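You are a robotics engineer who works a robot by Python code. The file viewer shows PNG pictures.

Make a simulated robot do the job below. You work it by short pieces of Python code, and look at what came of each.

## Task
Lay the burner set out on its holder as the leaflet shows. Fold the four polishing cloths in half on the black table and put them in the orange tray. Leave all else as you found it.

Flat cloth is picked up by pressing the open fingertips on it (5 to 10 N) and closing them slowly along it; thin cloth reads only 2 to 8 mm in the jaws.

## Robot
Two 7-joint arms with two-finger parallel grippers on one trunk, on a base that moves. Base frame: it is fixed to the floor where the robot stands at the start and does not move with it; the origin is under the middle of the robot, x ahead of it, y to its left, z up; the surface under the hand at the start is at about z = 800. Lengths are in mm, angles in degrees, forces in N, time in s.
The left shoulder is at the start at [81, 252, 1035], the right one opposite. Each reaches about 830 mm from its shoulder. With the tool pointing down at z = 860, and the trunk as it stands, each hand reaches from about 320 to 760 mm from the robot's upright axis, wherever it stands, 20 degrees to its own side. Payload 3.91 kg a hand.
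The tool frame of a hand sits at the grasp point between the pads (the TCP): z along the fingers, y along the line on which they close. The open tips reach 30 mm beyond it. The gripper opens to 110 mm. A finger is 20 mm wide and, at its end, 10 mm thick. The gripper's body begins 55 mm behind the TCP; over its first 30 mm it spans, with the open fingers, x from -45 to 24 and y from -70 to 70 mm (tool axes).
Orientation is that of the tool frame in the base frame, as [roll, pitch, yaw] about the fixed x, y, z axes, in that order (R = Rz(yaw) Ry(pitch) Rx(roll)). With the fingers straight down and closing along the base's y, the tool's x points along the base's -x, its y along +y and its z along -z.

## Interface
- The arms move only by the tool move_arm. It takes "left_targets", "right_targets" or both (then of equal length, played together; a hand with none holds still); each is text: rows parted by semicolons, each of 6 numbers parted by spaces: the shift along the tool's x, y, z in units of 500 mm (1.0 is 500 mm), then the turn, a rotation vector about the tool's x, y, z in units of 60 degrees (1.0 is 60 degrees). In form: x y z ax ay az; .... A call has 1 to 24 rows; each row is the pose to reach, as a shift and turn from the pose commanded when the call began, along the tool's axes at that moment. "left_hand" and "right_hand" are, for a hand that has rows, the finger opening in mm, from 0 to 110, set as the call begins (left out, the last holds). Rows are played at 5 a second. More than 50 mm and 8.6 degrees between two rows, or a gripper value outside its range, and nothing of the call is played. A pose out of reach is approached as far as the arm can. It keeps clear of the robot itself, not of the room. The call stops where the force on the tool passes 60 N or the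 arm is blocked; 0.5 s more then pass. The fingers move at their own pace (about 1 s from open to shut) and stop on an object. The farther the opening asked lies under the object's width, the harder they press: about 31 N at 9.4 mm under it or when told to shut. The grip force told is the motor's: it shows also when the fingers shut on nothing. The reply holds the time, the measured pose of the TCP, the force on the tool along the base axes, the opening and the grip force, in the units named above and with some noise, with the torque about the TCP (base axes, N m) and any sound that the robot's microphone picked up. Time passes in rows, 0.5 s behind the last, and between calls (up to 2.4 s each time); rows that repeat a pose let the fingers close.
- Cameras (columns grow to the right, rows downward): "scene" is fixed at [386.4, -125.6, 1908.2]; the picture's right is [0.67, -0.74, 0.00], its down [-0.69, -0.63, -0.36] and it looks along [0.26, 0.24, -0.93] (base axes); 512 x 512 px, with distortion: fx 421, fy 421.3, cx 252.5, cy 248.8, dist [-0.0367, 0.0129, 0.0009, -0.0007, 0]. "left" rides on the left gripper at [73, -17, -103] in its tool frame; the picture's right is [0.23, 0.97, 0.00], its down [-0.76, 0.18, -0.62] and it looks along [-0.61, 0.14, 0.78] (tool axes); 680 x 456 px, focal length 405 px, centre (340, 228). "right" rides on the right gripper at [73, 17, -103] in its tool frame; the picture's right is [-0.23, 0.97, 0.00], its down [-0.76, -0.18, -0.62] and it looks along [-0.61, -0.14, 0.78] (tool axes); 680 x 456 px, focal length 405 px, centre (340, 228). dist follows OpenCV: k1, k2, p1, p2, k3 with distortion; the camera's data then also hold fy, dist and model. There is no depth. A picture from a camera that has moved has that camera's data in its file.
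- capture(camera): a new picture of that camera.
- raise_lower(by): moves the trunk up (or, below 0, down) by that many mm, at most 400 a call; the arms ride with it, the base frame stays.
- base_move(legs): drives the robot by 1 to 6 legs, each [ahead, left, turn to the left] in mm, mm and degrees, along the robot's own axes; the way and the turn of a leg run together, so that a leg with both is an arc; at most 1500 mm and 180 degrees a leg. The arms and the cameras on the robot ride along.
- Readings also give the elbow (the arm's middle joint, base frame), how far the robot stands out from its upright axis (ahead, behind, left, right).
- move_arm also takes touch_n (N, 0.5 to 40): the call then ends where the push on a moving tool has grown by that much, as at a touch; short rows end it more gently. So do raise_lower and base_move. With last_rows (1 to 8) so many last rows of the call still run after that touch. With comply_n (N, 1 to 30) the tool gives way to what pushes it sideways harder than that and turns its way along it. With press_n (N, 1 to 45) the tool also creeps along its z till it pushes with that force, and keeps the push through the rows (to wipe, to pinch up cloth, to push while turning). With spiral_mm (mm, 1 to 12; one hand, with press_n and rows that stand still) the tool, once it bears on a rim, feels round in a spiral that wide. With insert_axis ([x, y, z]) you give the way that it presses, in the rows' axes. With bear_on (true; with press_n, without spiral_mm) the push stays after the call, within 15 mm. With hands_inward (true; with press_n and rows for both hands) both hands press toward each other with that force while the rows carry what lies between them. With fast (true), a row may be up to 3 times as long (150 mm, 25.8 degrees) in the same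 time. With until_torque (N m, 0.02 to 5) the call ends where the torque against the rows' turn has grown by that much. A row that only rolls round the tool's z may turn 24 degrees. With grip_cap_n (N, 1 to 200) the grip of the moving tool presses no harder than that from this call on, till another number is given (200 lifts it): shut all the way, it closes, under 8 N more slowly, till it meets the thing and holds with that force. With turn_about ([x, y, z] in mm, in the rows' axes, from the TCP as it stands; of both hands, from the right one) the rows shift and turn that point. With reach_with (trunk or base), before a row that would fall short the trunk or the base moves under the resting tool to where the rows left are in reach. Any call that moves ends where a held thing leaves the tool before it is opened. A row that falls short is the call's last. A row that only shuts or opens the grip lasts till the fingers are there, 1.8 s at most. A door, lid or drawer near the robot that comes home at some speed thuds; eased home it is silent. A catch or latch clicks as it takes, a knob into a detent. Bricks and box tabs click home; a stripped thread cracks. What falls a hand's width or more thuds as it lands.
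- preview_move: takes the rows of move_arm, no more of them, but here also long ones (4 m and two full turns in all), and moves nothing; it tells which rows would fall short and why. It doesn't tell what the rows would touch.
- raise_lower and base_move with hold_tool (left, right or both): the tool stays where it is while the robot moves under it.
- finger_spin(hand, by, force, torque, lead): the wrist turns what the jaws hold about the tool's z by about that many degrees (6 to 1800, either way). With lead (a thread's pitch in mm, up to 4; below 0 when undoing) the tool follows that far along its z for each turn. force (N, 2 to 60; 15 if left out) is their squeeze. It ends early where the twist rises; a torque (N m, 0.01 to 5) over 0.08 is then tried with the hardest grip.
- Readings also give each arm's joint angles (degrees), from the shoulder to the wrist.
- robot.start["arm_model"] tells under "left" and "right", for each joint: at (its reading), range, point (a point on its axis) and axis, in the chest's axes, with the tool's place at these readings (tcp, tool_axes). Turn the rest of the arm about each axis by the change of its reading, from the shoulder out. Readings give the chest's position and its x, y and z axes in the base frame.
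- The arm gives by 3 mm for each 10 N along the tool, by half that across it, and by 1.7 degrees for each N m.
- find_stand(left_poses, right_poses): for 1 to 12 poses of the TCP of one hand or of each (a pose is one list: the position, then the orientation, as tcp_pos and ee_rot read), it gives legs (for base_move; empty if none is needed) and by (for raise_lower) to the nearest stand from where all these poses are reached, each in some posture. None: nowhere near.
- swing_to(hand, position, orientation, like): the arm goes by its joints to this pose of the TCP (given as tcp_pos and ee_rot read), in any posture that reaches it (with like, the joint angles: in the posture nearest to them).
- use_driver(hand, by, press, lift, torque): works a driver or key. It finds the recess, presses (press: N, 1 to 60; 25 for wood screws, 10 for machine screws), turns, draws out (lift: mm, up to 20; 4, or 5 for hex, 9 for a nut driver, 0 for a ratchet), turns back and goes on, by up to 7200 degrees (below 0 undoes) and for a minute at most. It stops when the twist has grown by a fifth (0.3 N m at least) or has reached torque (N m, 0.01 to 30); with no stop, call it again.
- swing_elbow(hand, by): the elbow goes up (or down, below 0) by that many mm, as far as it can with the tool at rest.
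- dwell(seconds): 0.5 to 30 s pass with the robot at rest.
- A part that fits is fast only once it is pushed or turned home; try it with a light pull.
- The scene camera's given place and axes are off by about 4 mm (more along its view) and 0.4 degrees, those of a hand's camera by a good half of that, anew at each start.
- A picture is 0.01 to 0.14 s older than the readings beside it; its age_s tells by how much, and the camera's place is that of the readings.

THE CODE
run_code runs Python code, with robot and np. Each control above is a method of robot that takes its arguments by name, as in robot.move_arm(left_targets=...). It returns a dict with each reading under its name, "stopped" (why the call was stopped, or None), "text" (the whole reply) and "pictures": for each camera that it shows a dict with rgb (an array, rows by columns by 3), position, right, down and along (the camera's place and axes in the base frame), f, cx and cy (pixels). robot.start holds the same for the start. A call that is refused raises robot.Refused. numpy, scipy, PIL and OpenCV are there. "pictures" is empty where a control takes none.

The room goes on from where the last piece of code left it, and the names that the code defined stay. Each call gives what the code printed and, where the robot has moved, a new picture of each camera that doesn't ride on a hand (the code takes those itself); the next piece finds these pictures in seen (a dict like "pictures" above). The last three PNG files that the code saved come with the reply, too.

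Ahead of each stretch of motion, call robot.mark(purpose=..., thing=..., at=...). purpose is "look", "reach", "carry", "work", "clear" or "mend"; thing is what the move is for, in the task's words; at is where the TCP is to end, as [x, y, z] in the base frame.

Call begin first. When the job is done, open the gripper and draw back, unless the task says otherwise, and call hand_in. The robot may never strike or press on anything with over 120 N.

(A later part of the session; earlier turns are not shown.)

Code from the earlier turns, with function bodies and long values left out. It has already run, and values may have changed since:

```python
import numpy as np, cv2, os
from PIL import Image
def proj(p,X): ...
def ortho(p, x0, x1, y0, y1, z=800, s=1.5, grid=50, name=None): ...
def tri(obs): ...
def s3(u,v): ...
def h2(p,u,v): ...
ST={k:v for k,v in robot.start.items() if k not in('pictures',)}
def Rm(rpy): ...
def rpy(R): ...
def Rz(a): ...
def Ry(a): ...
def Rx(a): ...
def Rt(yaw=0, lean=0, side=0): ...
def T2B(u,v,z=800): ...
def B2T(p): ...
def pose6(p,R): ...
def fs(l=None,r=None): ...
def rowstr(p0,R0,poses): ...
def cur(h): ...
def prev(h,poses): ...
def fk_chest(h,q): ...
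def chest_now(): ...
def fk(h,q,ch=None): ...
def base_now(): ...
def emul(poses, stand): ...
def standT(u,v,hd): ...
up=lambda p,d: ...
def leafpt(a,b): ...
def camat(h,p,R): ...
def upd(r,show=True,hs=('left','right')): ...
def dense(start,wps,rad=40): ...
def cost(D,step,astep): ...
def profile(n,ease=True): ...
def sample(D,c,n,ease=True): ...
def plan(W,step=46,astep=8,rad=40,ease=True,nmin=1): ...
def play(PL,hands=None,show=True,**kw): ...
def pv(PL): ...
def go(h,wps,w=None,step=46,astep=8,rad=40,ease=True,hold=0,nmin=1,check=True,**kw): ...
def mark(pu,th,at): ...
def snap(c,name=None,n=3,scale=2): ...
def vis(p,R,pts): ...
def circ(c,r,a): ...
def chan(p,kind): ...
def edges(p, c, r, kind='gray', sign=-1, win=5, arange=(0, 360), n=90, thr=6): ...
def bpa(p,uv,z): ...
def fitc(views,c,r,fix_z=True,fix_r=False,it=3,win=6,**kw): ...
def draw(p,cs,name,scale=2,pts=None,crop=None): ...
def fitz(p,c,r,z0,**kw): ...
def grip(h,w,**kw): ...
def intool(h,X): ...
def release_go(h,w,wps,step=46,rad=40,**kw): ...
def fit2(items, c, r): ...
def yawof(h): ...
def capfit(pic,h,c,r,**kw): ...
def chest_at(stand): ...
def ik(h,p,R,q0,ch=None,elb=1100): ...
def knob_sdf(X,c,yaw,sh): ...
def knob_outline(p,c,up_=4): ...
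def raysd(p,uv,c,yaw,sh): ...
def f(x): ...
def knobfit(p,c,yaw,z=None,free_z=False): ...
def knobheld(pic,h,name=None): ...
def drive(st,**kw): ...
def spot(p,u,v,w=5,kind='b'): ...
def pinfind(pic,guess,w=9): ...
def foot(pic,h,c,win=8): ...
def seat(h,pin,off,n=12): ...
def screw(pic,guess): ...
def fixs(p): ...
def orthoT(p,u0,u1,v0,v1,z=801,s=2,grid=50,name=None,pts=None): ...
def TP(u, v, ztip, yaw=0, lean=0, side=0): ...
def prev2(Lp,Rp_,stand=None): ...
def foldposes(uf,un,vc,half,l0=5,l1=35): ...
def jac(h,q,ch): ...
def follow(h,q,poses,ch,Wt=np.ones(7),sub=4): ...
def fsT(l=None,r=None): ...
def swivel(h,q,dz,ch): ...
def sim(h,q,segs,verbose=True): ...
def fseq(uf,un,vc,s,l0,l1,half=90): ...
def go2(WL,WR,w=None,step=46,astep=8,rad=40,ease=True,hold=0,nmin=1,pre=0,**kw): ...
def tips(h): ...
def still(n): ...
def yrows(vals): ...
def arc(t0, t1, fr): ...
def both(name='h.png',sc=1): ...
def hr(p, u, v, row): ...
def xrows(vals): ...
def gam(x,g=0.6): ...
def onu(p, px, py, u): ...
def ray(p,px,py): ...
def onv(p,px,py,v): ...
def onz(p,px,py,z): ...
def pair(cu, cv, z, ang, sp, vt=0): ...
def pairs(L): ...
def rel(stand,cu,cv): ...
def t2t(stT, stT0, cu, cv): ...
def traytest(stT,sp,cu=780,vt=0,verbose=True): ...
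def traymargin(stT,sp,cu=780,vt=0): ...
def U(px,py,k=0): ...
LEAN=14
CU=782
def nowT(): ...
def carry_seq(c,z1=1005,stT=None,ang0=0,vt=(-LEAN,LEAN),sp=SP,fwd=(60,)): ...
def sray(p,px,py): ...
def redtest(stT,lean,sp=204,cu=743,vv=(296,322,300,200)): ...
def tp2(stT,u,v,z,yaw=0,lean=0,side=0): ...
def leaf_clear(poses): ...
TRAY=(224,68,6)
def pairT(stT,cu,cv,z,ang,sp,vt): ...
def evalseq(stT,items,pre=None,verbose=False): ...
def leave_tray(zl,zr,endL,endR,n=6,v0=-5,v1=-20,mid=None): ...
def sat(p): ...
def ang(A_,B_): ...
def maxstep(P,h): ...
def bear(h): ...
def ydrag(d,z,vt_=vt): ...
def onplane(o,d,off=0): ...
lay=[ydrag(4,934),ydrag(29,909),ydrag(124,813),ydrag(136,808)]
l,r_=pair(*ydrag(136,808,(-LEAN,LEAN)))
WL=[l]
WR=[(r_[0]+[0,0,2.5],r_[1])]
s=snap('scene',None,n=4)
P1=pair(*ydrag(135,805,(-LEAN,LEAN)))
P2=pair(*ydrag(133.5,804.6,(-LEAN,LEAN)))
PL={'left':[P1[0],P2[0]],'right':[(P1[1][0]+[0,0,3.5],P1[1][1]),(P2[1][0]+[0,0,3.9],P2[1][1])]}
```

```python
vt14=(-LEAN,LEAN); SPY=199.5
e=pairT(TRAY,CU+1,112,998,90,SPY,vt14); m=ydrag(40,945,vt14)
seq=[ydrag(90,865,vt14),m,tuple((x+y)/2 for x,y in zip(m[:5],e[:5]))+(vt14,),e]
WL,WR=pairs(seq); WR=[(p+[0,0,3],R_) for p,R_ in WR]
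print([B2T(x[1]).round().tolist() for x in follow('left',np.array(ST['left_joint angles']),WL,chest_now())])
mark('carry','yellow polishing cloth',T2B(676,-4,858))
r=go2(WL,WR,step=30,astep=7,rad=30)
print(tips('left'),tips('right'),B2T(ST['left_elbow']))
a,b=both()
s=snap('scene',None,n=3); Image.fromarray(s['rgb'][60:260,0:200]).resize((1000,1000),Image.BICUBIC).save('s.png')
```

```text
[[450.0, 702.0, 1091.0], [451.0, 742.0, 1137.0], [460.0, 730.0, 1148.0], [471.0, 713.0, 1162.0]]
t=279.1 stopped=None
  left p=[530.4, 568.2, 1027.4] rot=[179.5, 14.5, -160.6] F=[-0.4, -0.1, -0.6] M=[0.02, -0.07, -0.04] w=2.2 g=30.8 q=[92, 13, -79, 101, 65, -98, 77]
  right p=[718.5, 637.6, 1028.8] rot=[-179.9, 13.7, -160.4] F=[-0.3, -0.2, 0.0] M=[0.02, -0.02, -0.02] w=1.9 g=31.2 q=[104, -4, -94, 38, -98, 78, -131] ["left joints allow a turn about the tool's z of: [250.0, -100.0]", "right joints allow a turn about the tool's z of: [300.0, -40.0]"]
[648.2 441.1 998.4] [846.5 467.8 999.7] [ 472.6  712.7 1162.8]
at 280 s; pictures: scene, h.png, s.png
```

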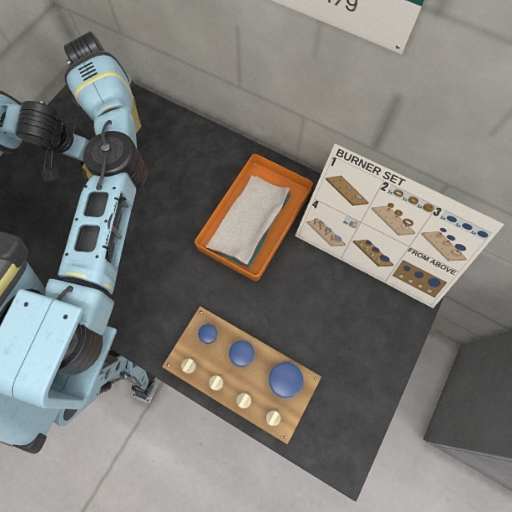

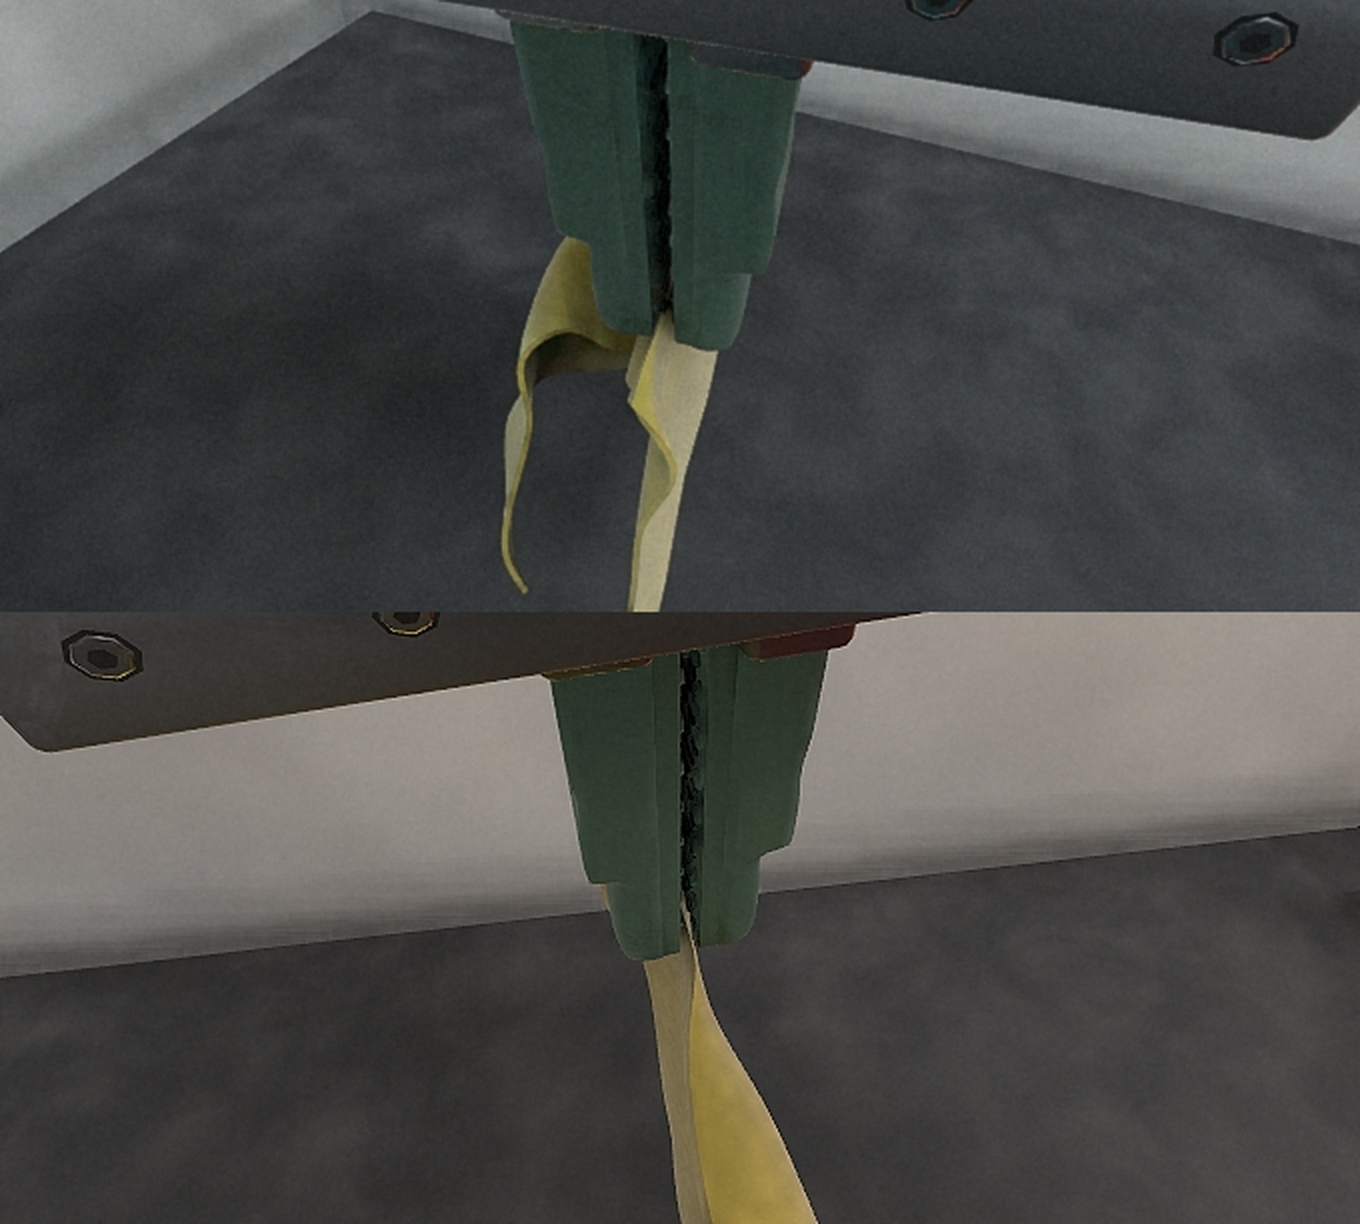

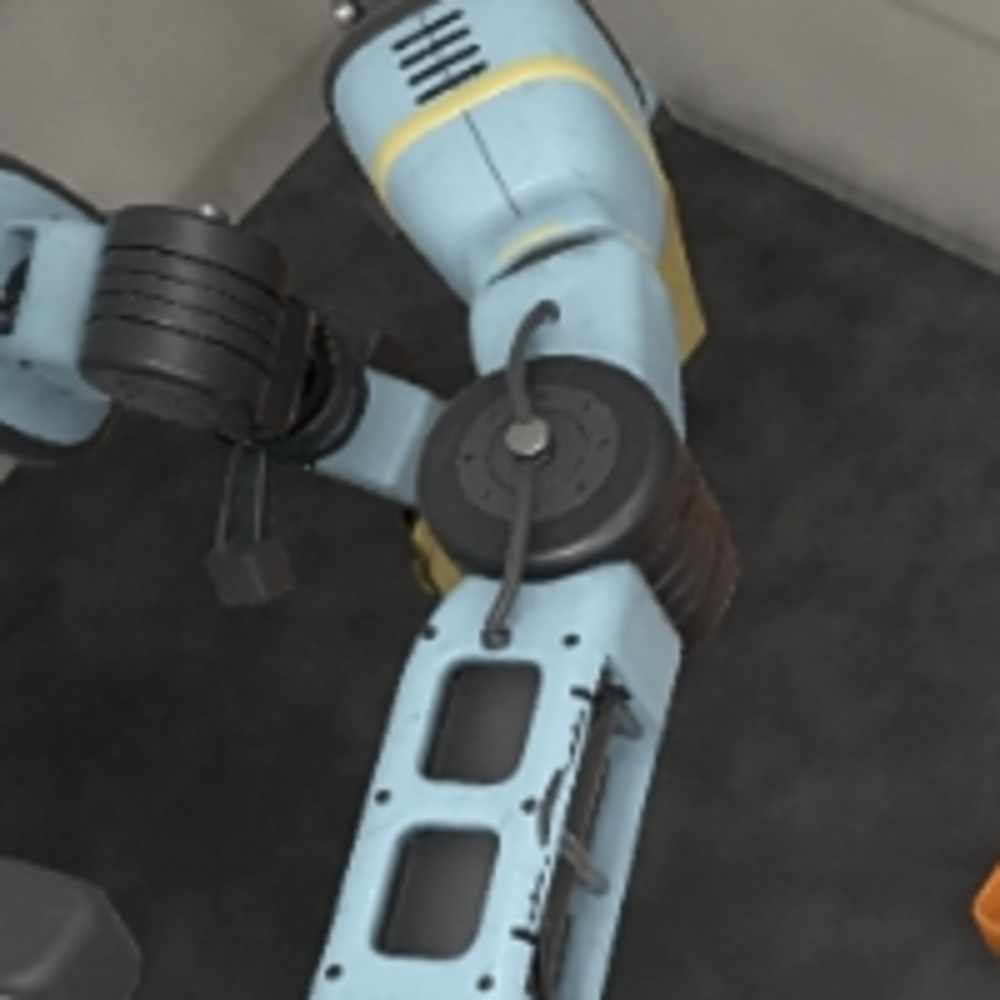

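```python
r=drive(standT(*TRAY))
print(r['stopped'],tips('left'),tips('right'),nowT())
a,b=both()
```

```text
t=283.9 stopped=None
  left p=[634.3, 260.0, 1027.2] rot=[179.5, 14.4, -167.5] F=[-0.7, -0.3, -0.3] M=[0.04, -0.09, 0.0] w=2.2 g=31.3 q=[92, 13, -79, 101, 65, -98, 77]
  right p=[829.7, 306.0, 1028.6] rot=[-179.9, 13.7, -167.4] F=[-0.2, -0.1, -0.1] M=[0.03, -0.02, 0.0] w=1.9 g=30.6 q=[104, -4, -94, 38, -98, 78, -131] 
base [207.5 120.7  18.6] [228.7  72.9   0. ] chest [212.3, 121.1, 1235.1] out [680.0, 280.0, 360.0, 310.0]
None [683.  116.8 998.1] [883.4 119.1 999.5] (np.float64(228.7), np.float64(72.9), np.float64(6.100000000000001))
at 284 s; pictures: scene, h.png
```

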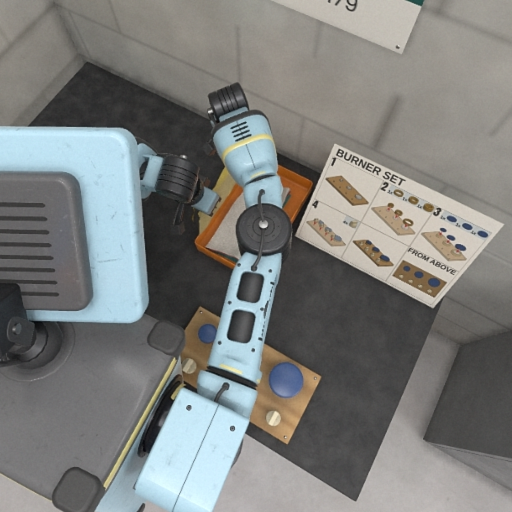

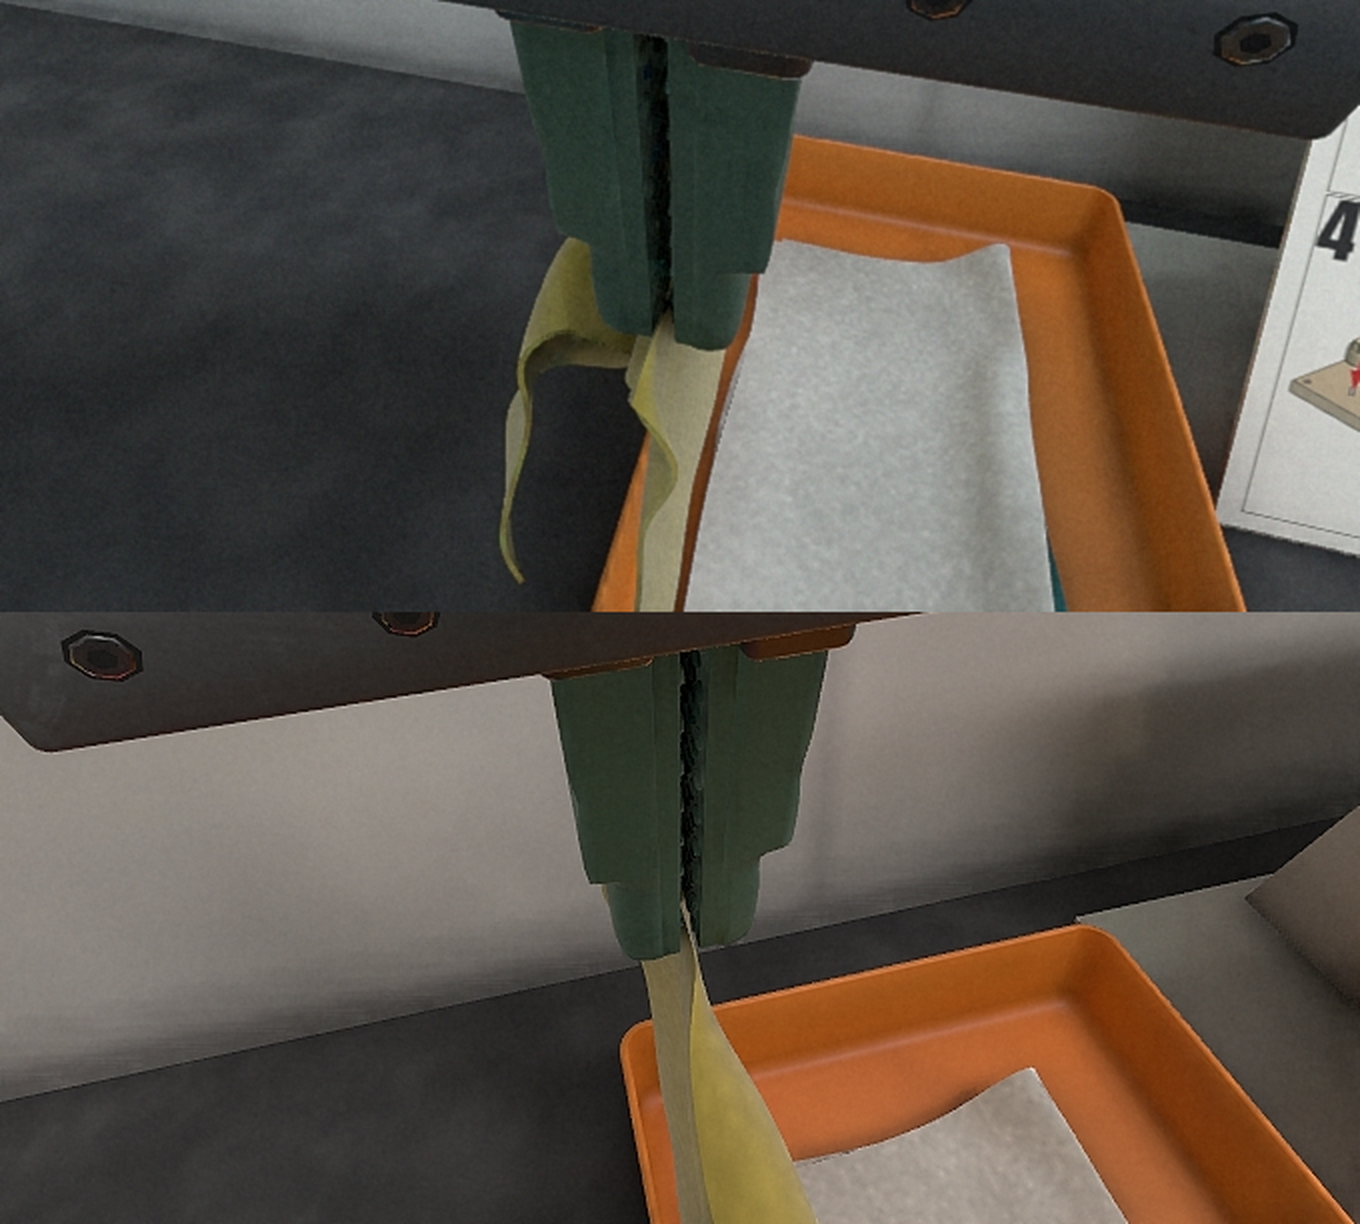

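```python
path=[(113,956),(102,931),(4,837),(-4,829)]
WL=[TP(CU-98,v,z,0,LEAN) for v,z in path]; WR=[TP(CU+102.5,v,z+3.5,0,LEAN) for v,z in path]
print(leaf_clear(WR))
r=go2(WL,WR,step=24,rad=22)
print(tips('left'),tips('right'))
a,b=both()
```

```text
16.0
t=288.0 stopped=None
  left p=[661.7, 142.8, 858.6] rot=[179.9, 14.0, -167.4] F=[-0.8, -0.6, 0.2] M=[0.08, -0.09, 0.0] w=2.2 g=31.3 q=[78, -8, -90, 71, 50, -82, 76]
  right p=[856.9, 185.7, 862.0] rot=[-179.9, 14.0, -167.3] F=[-0.1, -0.1, 0.1] M=[0.01, -0.01, 0.01] w=1.9 g=31.0 q=[90, 14, -100, 50, -104, 62, -131] ["left joints allow a turn about the tool's z of: [260.0, -110.0]", "right joints allow a turn about the tool's z of: [310.0, -40.0]"]
[684.2  -3.7 829.5] [884.   -4.2 832.9]
at 288 s; pictures: scene, h.png
```

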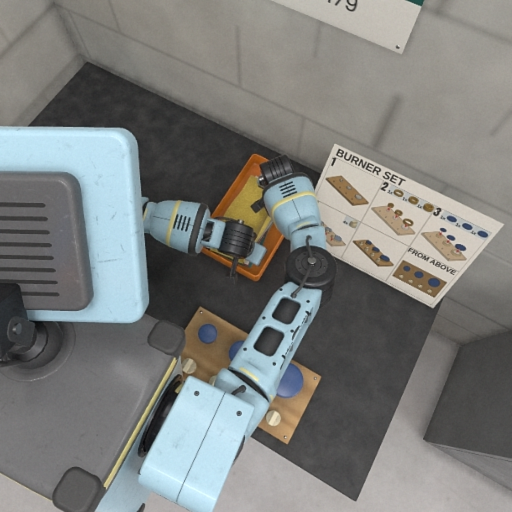

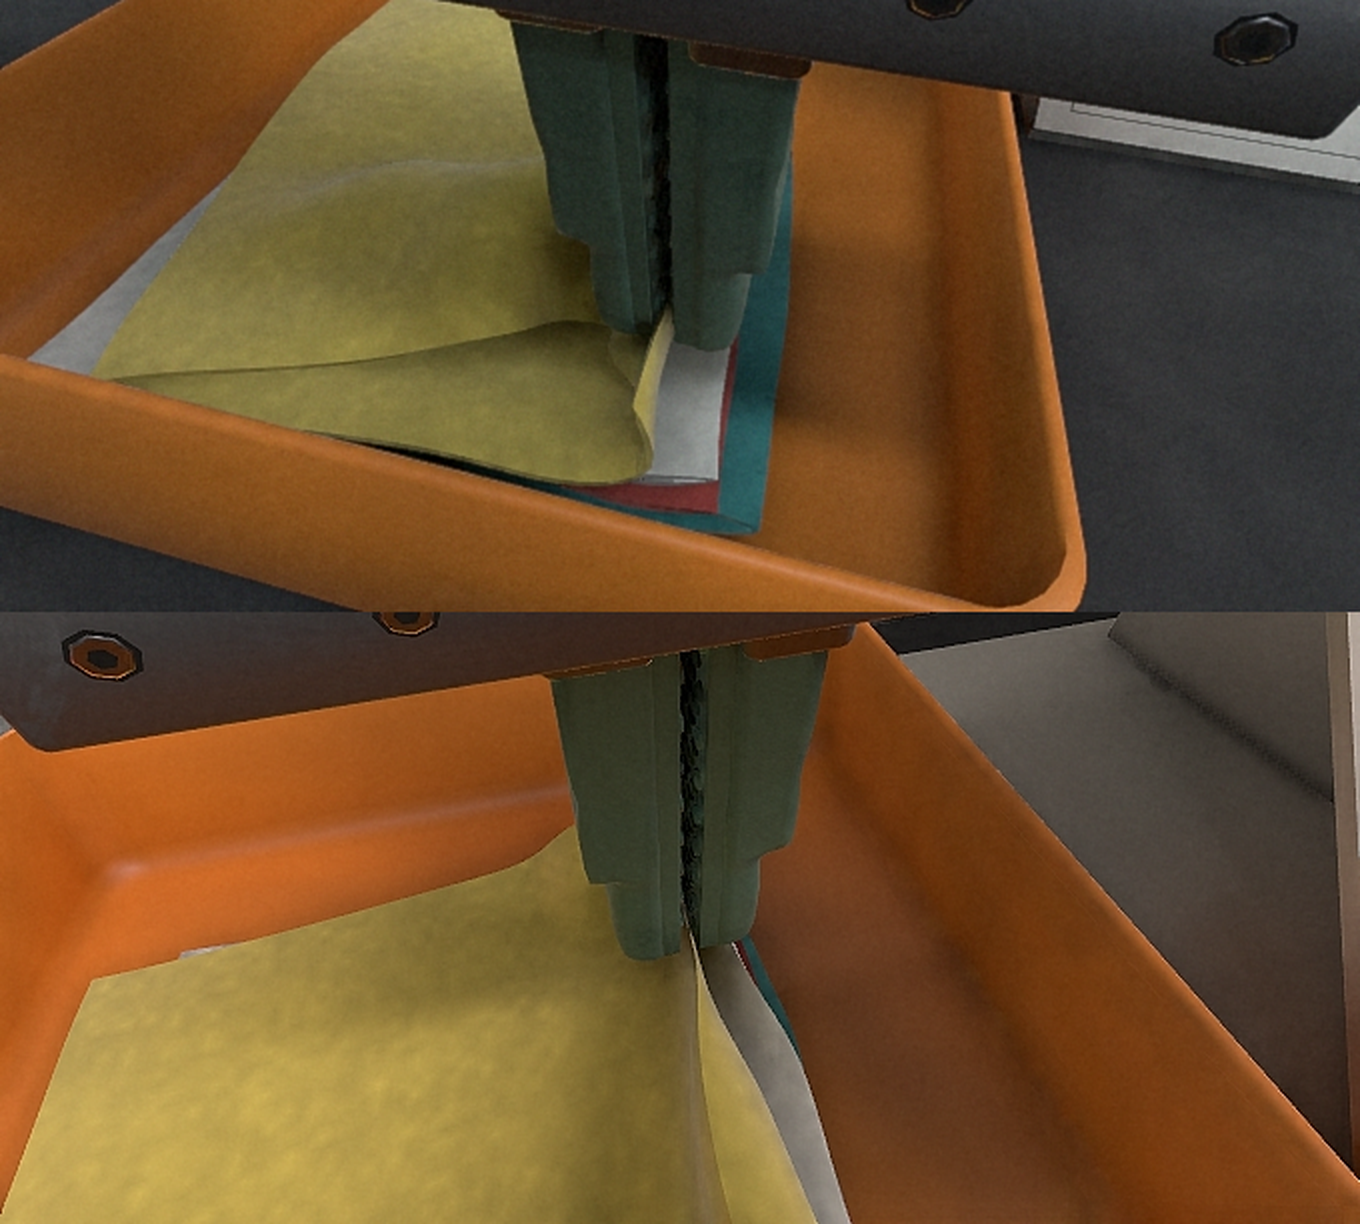

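```python
PL={}
firstL=[cur('left'),TP(683,-5,826,0,LEAN,-3),TP(677,-10,824.5,0,LEAN,-6),TP(671,-16,824.5,0,LEAN,-8),TP(666,-22,825,0,LEAN,-8)]
firstR=[cur('right'),TP(884,-6,831,0,LEAN,-3),TP(884,-11,829.5,0,LEAN,-6),TP(884,-17,829,0,LEAN,-8),TP(884,-21,829.5,0,LEAN,-8)]
for h,first,W in (('left',firstL,[TP(662,-12,880,0,LEAN-1,-6),TP(625,60,950,0,10)]),('right',firstR,[TP(876,-10,882,0,LEAN-1,-6),TP(830,60,950,0,10)])):
    D=dense(first[-1],W,25); c_=cost(D,40,7.5); PL[h]=first+sample(D,c_,6,True)
print(maxstep(PL['left'],'left'),maxstep(PL['right'],'right'),leaf_clear(PL['right']),pv(PL))
assert 'every row' in pv(PL) and leaf_clear(PL['right'])>10
mark('clear','yellow polishing cloth',PL['left'][-1][0])
r=play(PL,{'left':18,'right':18})
print(tips('left'),tips('right'))
a,b=both()
s=snap('scene',None,n=4); orthoT(s,580,1000,-120,240,z=822,s=2,name='s.png')
```

```text
(np.float64(33.475873531427496), np.float64(3.1256982065534737)) (np.float64(33.29148980401751), np.float64(3.0)) 11.5 every row is in reach
t=290.9 stopped=None
  left p=[591.9, 193.4, 978.9] rot=[-179.6, 10.0, -167.6] F=[-0.7, -0.1, 0.0] M=[0.02, -0.08, -0.01] w=18.3 g=0.0 q=[85, 6, -81, 101, 62, -99, 84]
  right p=[792.3, 237.8, 979.8] rot=[-179.9, 10.1, -167.7] F=[0.1, -0.1, 0.0] M=[0.03, 0.01, 0.01] w=17.7 g=0.1 q=[101, 14, -96, 67, -99, 78, -118] ["left joints allow a turn about the tool's z of: [260.0, -100.0]", "right joints allow a turn about the tool's z of: [310.0, -50.0]"]
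[624.9  60.5 949.4] [830.2  60.6 950.3]
at 291 s; pictures: scene, h.png, s.png
```

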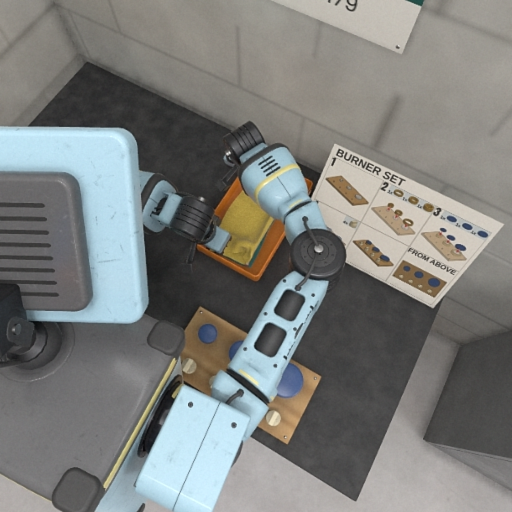

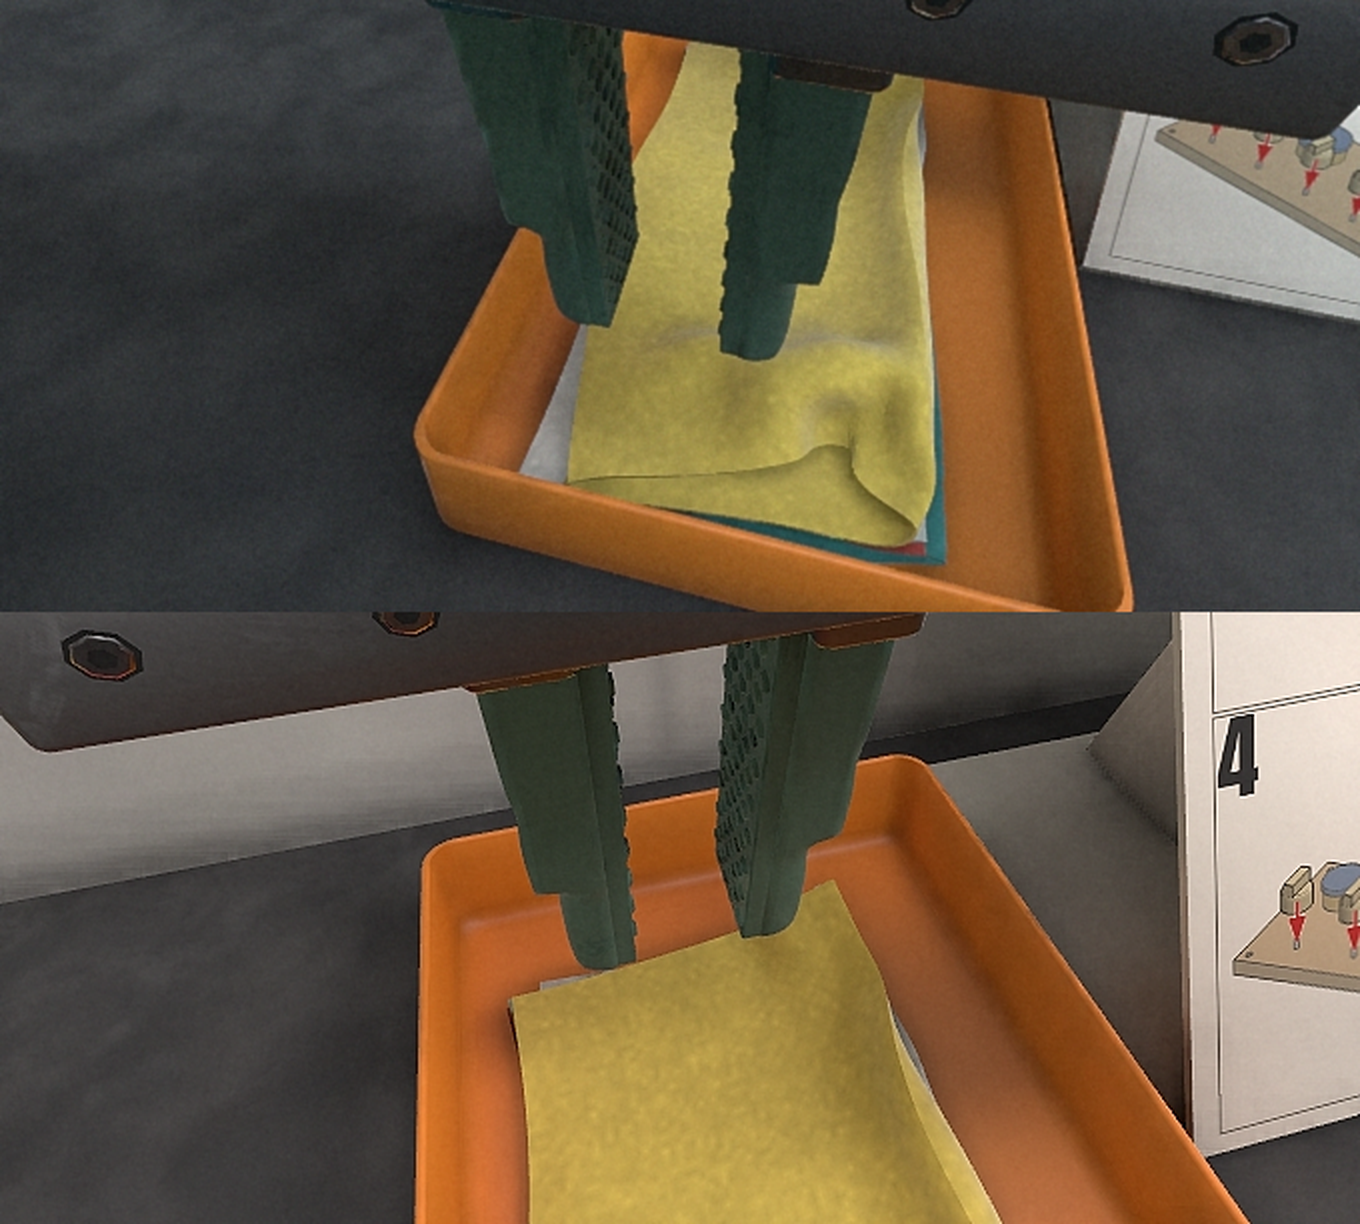

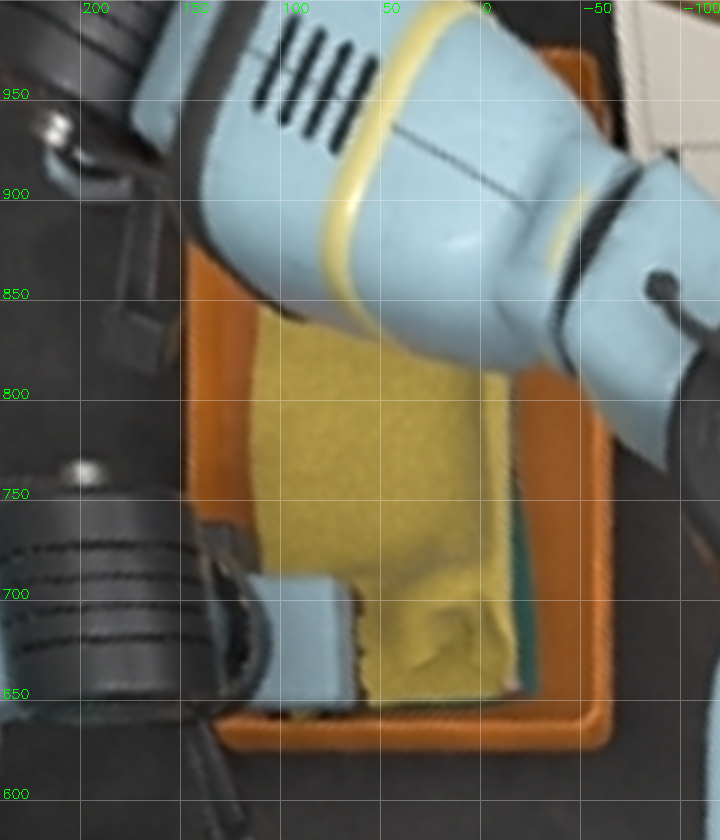

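```python
a=snap('left',None,n=8); b=snap('right',None,n=6); A=a['rgb'][::-1,::-1]; B=b['rgb'][::-1,::-1]
Image.fromarray(A[290:456,240:500]).resize((260*5,166*5),Image.BICUBIC).save('z.png')
for nm,px,z in (('top corner',(570,481),823),('edge dent',(835,447),832),('crease end',(915,540),824),('bottom edge',(800,535),822),('grey corner',(522,472),817)):
    print(nm,onz(a,*U(*px),z))
for nm,px,z in (('far top corner',(511,998),823),('far crease corner',(835,881),840),('far crease corner',(835,881),830)):
    print(nm,onz(b,*U(*px,1),z))
s=snap('scene',None,n=8); Image.fromarray(s['rgb'][190:290,190:290]).resize((1000,1000),Image.BICUBIC).save('s.png')
```

```text
top corner [641.4  91.7 823. ]
edge dent [667.8  13.5 832. ]
crease end [648.5 -13.2 824. ]
bottom edge [642.6  20.2 822. ]
grey corner [643.2 108.6 817. ]
far top corner [903.2 106.3 823. ]
far crease corner [910.8 -14.2 840. ]
far crease corner [918.6 -18.2 830. ]
at 291 s; pictures: z.png, s.png
```

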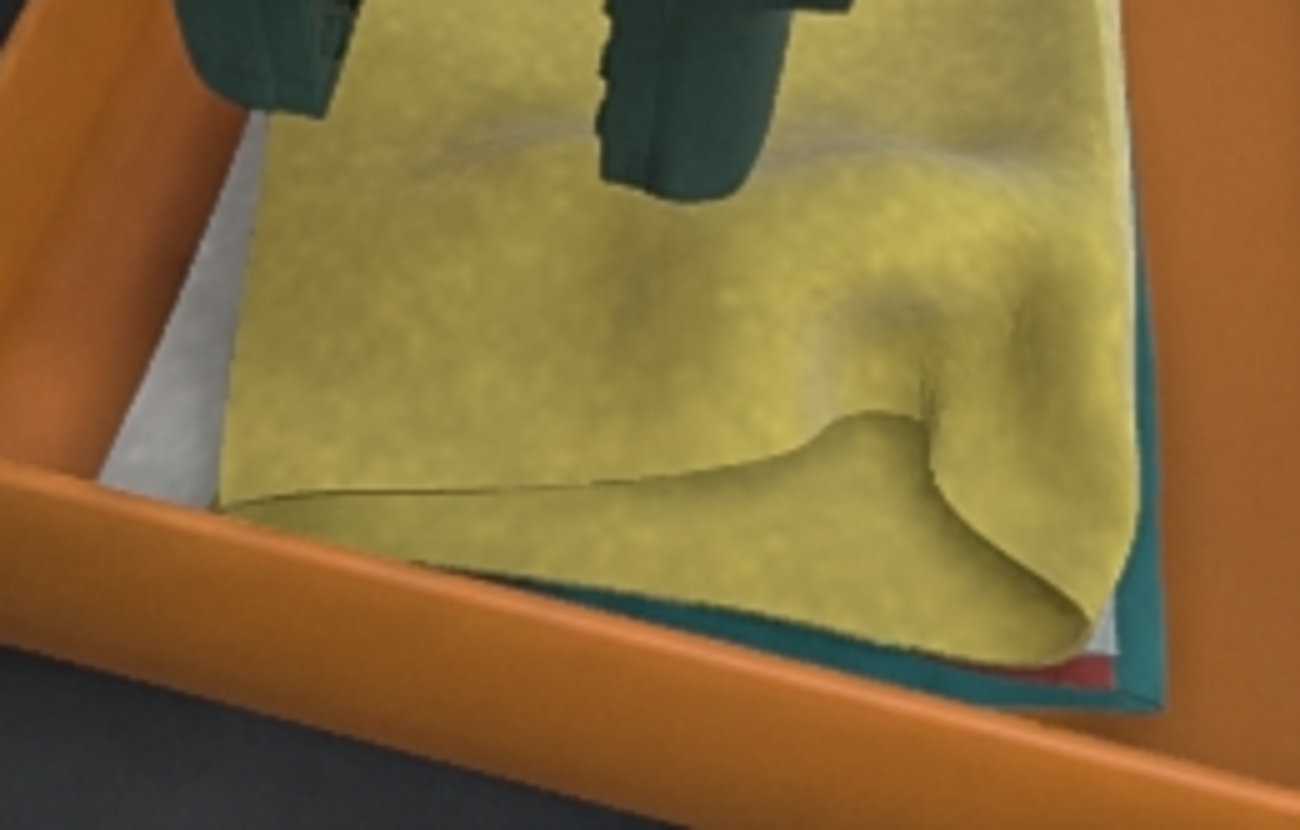

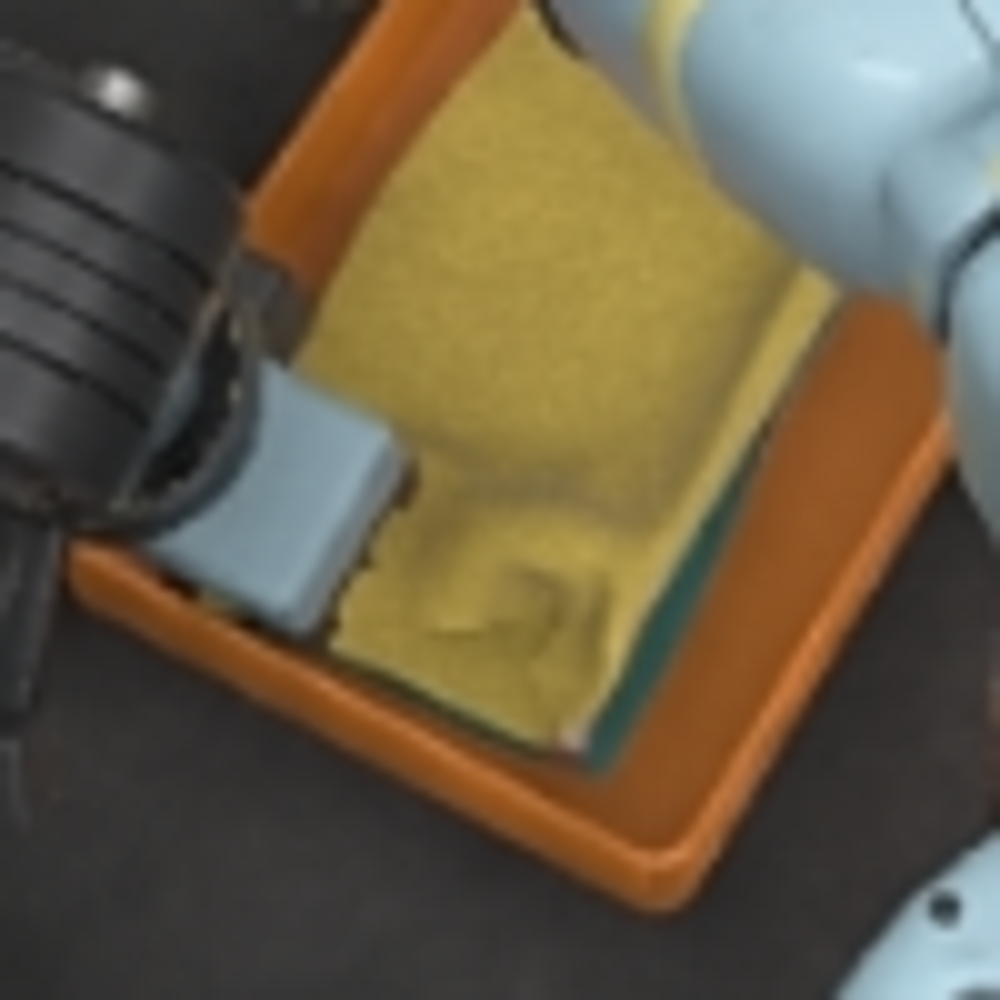

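```python
W=[TP(690,30,865,0,10),TP(698,24,826,0,10)]
PL=plan({'left':W},36,8,20,True,1); t_=pv(PL); print(t_)
assert 'every row' in t_
mark('mend','yellow polishing cloth',T2B(670,16,852))
r=play(PL)
print(tips('left'))
a=snap('left',None,n=3); Image.fromarray(a['rgb'][::-1,::-1][150:]).resize((1360,612),Image.LANCZOS).save('h.png')
```

```text
every row is in reach
t=292.6 stopped=None
  left p=[671.5, 173.8, 855.6] rot=[179.6, 10.2, -167.7] F=[-0.4, -0.2, -0.3] M=[0.03, -0.05, 0.01] w=18.3 g=0.1 q=[78, -5, -88, 69, 54, -81, 70] ["left joints allow a turn about the tool's z of: [250.0, -120.0]"]
[698.5  24.5 826.1]
at 293 s; pictures: scene, h.png
```

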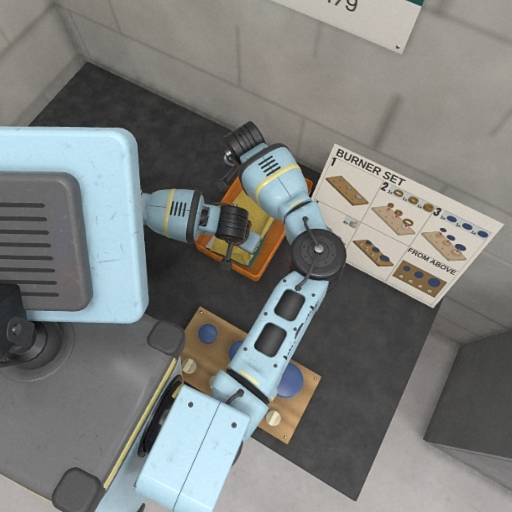

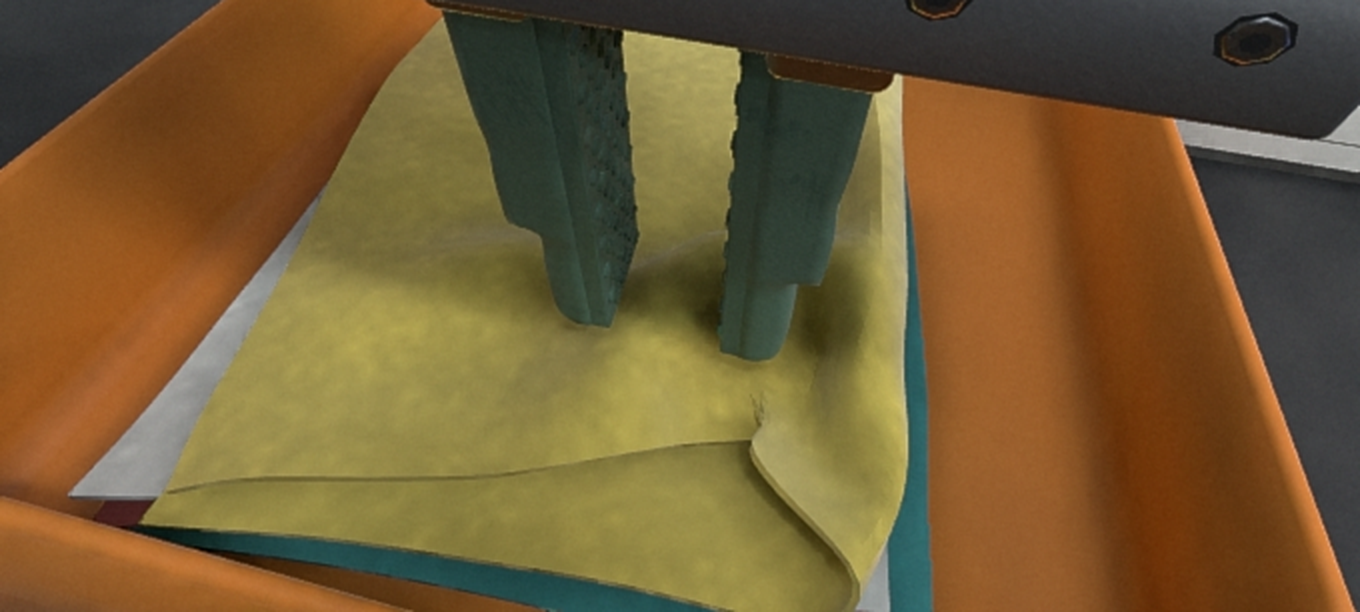

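```python
t0=tips('left')
PL={'left':[cur('left')]*2+[TP(t0[0]-22*k/4,t0[1]-6*k/4,t0[2],0,10) for k in (1,2,3,4)]}
r=play(PL,press_n=2)
print(tips('left'))
a=snap('left',None,n=3); Image.fromarray(a['rgb'][::-1,::-1][150:]).resize((1360,612),Image.LANCZOS).save('h.png')
```

```text
t=294.1 stopped=None
  left p=[651.8, 163.7, 850.9] rot=[179.9, 9.9, -167.6] F=[-0.5, -0.3, -0.1] M=[0.04, -0.07, 0.01] w=18.3 g=0.1 q=[76, -5, -89, 73, 53, -83, 73] ["left joints allow a turn about the tool's z of: [250.0, -120.0]"]
[676.9  18.8 821.3]
at 294 s; pictures: scene, h.png
```

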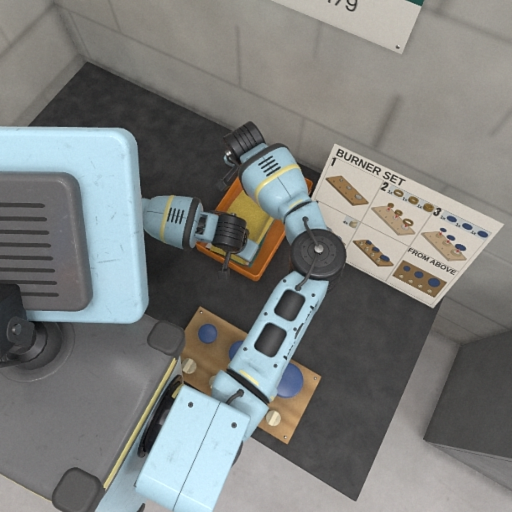

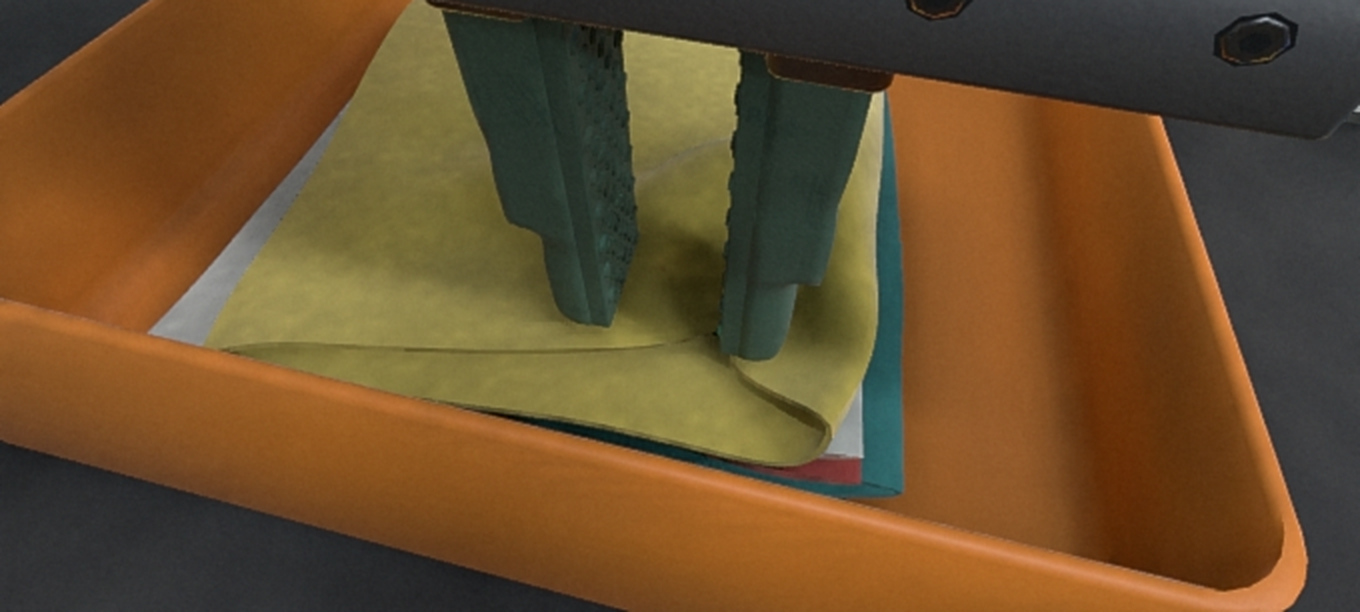

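```python
r=upd(robot.move_arm(left_targets=still(3),press_n=3.5))
print(tips('left'))
if ST['left_force'][2]>1.2:
    t0=tips('left'); p0,R0=cur('left')
    PL={'left':[(p0+T2B(-17*k/3,-3*k/3,0),R0) for k in (1,2,3)]}
    r=play(PL,press_n=2.5)
print(tips('left'))
a=snap('left',None,n=3); Image.fromarray(a['rgb'][::-1,::-1][150:]).resize((1360,612),Image.LANCZOS).save('h.png')
```

```text
t=295.0 stopped=None
  left p=[652.7, 163.2, 847.1] rot=[179.9, 9.8, -167.6] F=[-0.4, -0.7, 0.3] M=[0.08, -0.03, 0.01] w=18.3 g=0.0 q=[76, -5, -89, 72, 52, -82, 73]
  right p=[792.7, 237.3, 979.5] rot=[-179.9, 10.1, -167.7] F=[-0.1, -0.2, 0.0] M=[0.03, -0.01, 0.01] w=17.7 g=0.0 q=[101, 14, -96, 67, -99, 78, -118] ["left joints allow a turn about the tool's z of: [250.0, -120.0]"]
[677.7  18.1 817.5]
[677.7  18.1 817.5]
at 295 s; pictures: scene, h.png
```

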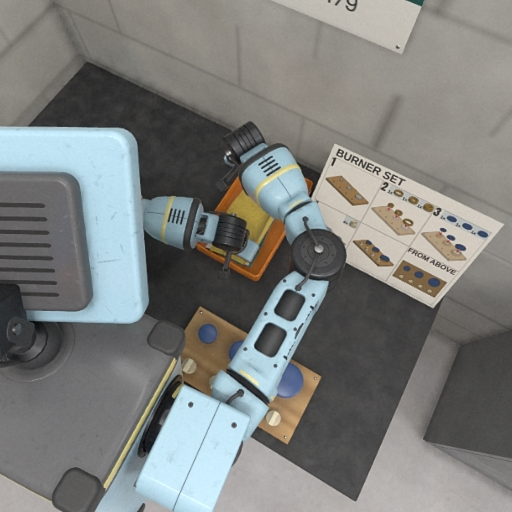

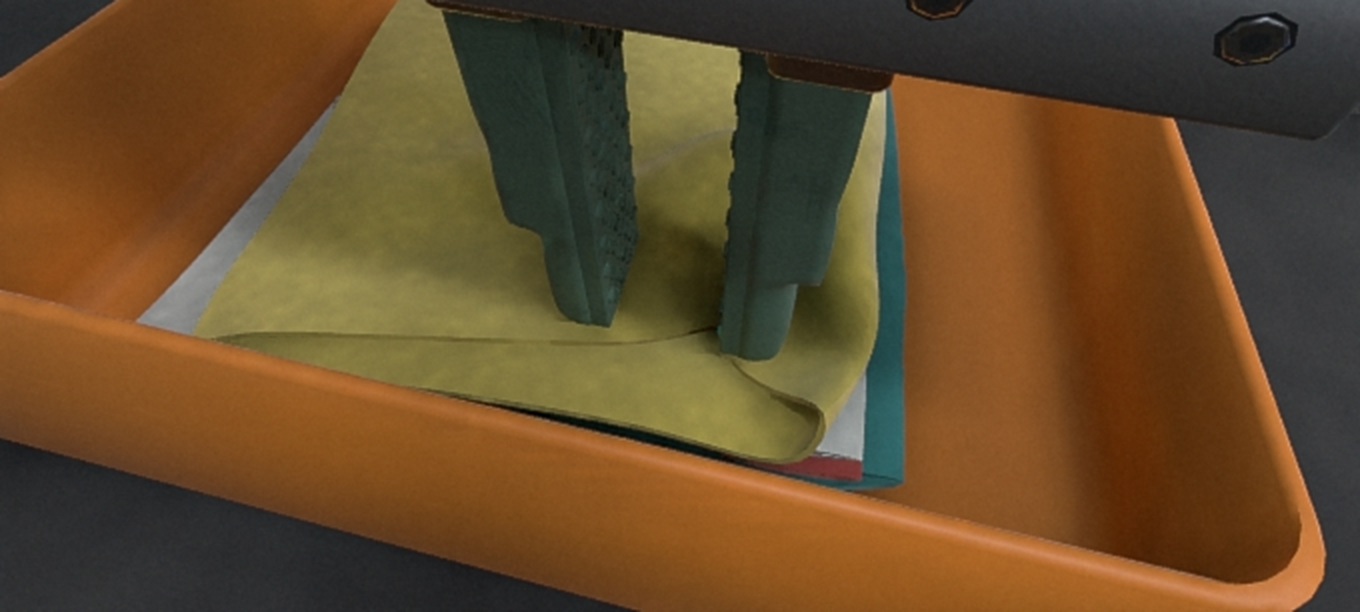

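```python
p0,R0=cur('left')
PL={'left':[(p0+T2B(-17*k/3,-3*k/3,0),R0) for k in (1,2,3)]}
r=play(PL,press_n=2.5)
print(tips('left'))
a=snap('left',None,n=3); Image.fromarray(a['rgb'][::-1,::-1][150:]).resize((1360,612),Image.LANCZOS).save('h.png')
```

```text
t=296.0 stopped=None
  left p=[636.9, 156.8, 844.2] rot=[179.8, 9.8, -167.6] F=[-0.4, 0.0, 0.3] M=[0.03, -0.1, 0.0] w=18.3 g=0.1 q=[75, -4, -89, 76, 51, -83, 75] ["left joints allow a turn about the tool's z of: [260.0, -120.0]"]
[660.8  15.3 814.6]
at 296 s; pictures: scene, h.png
```

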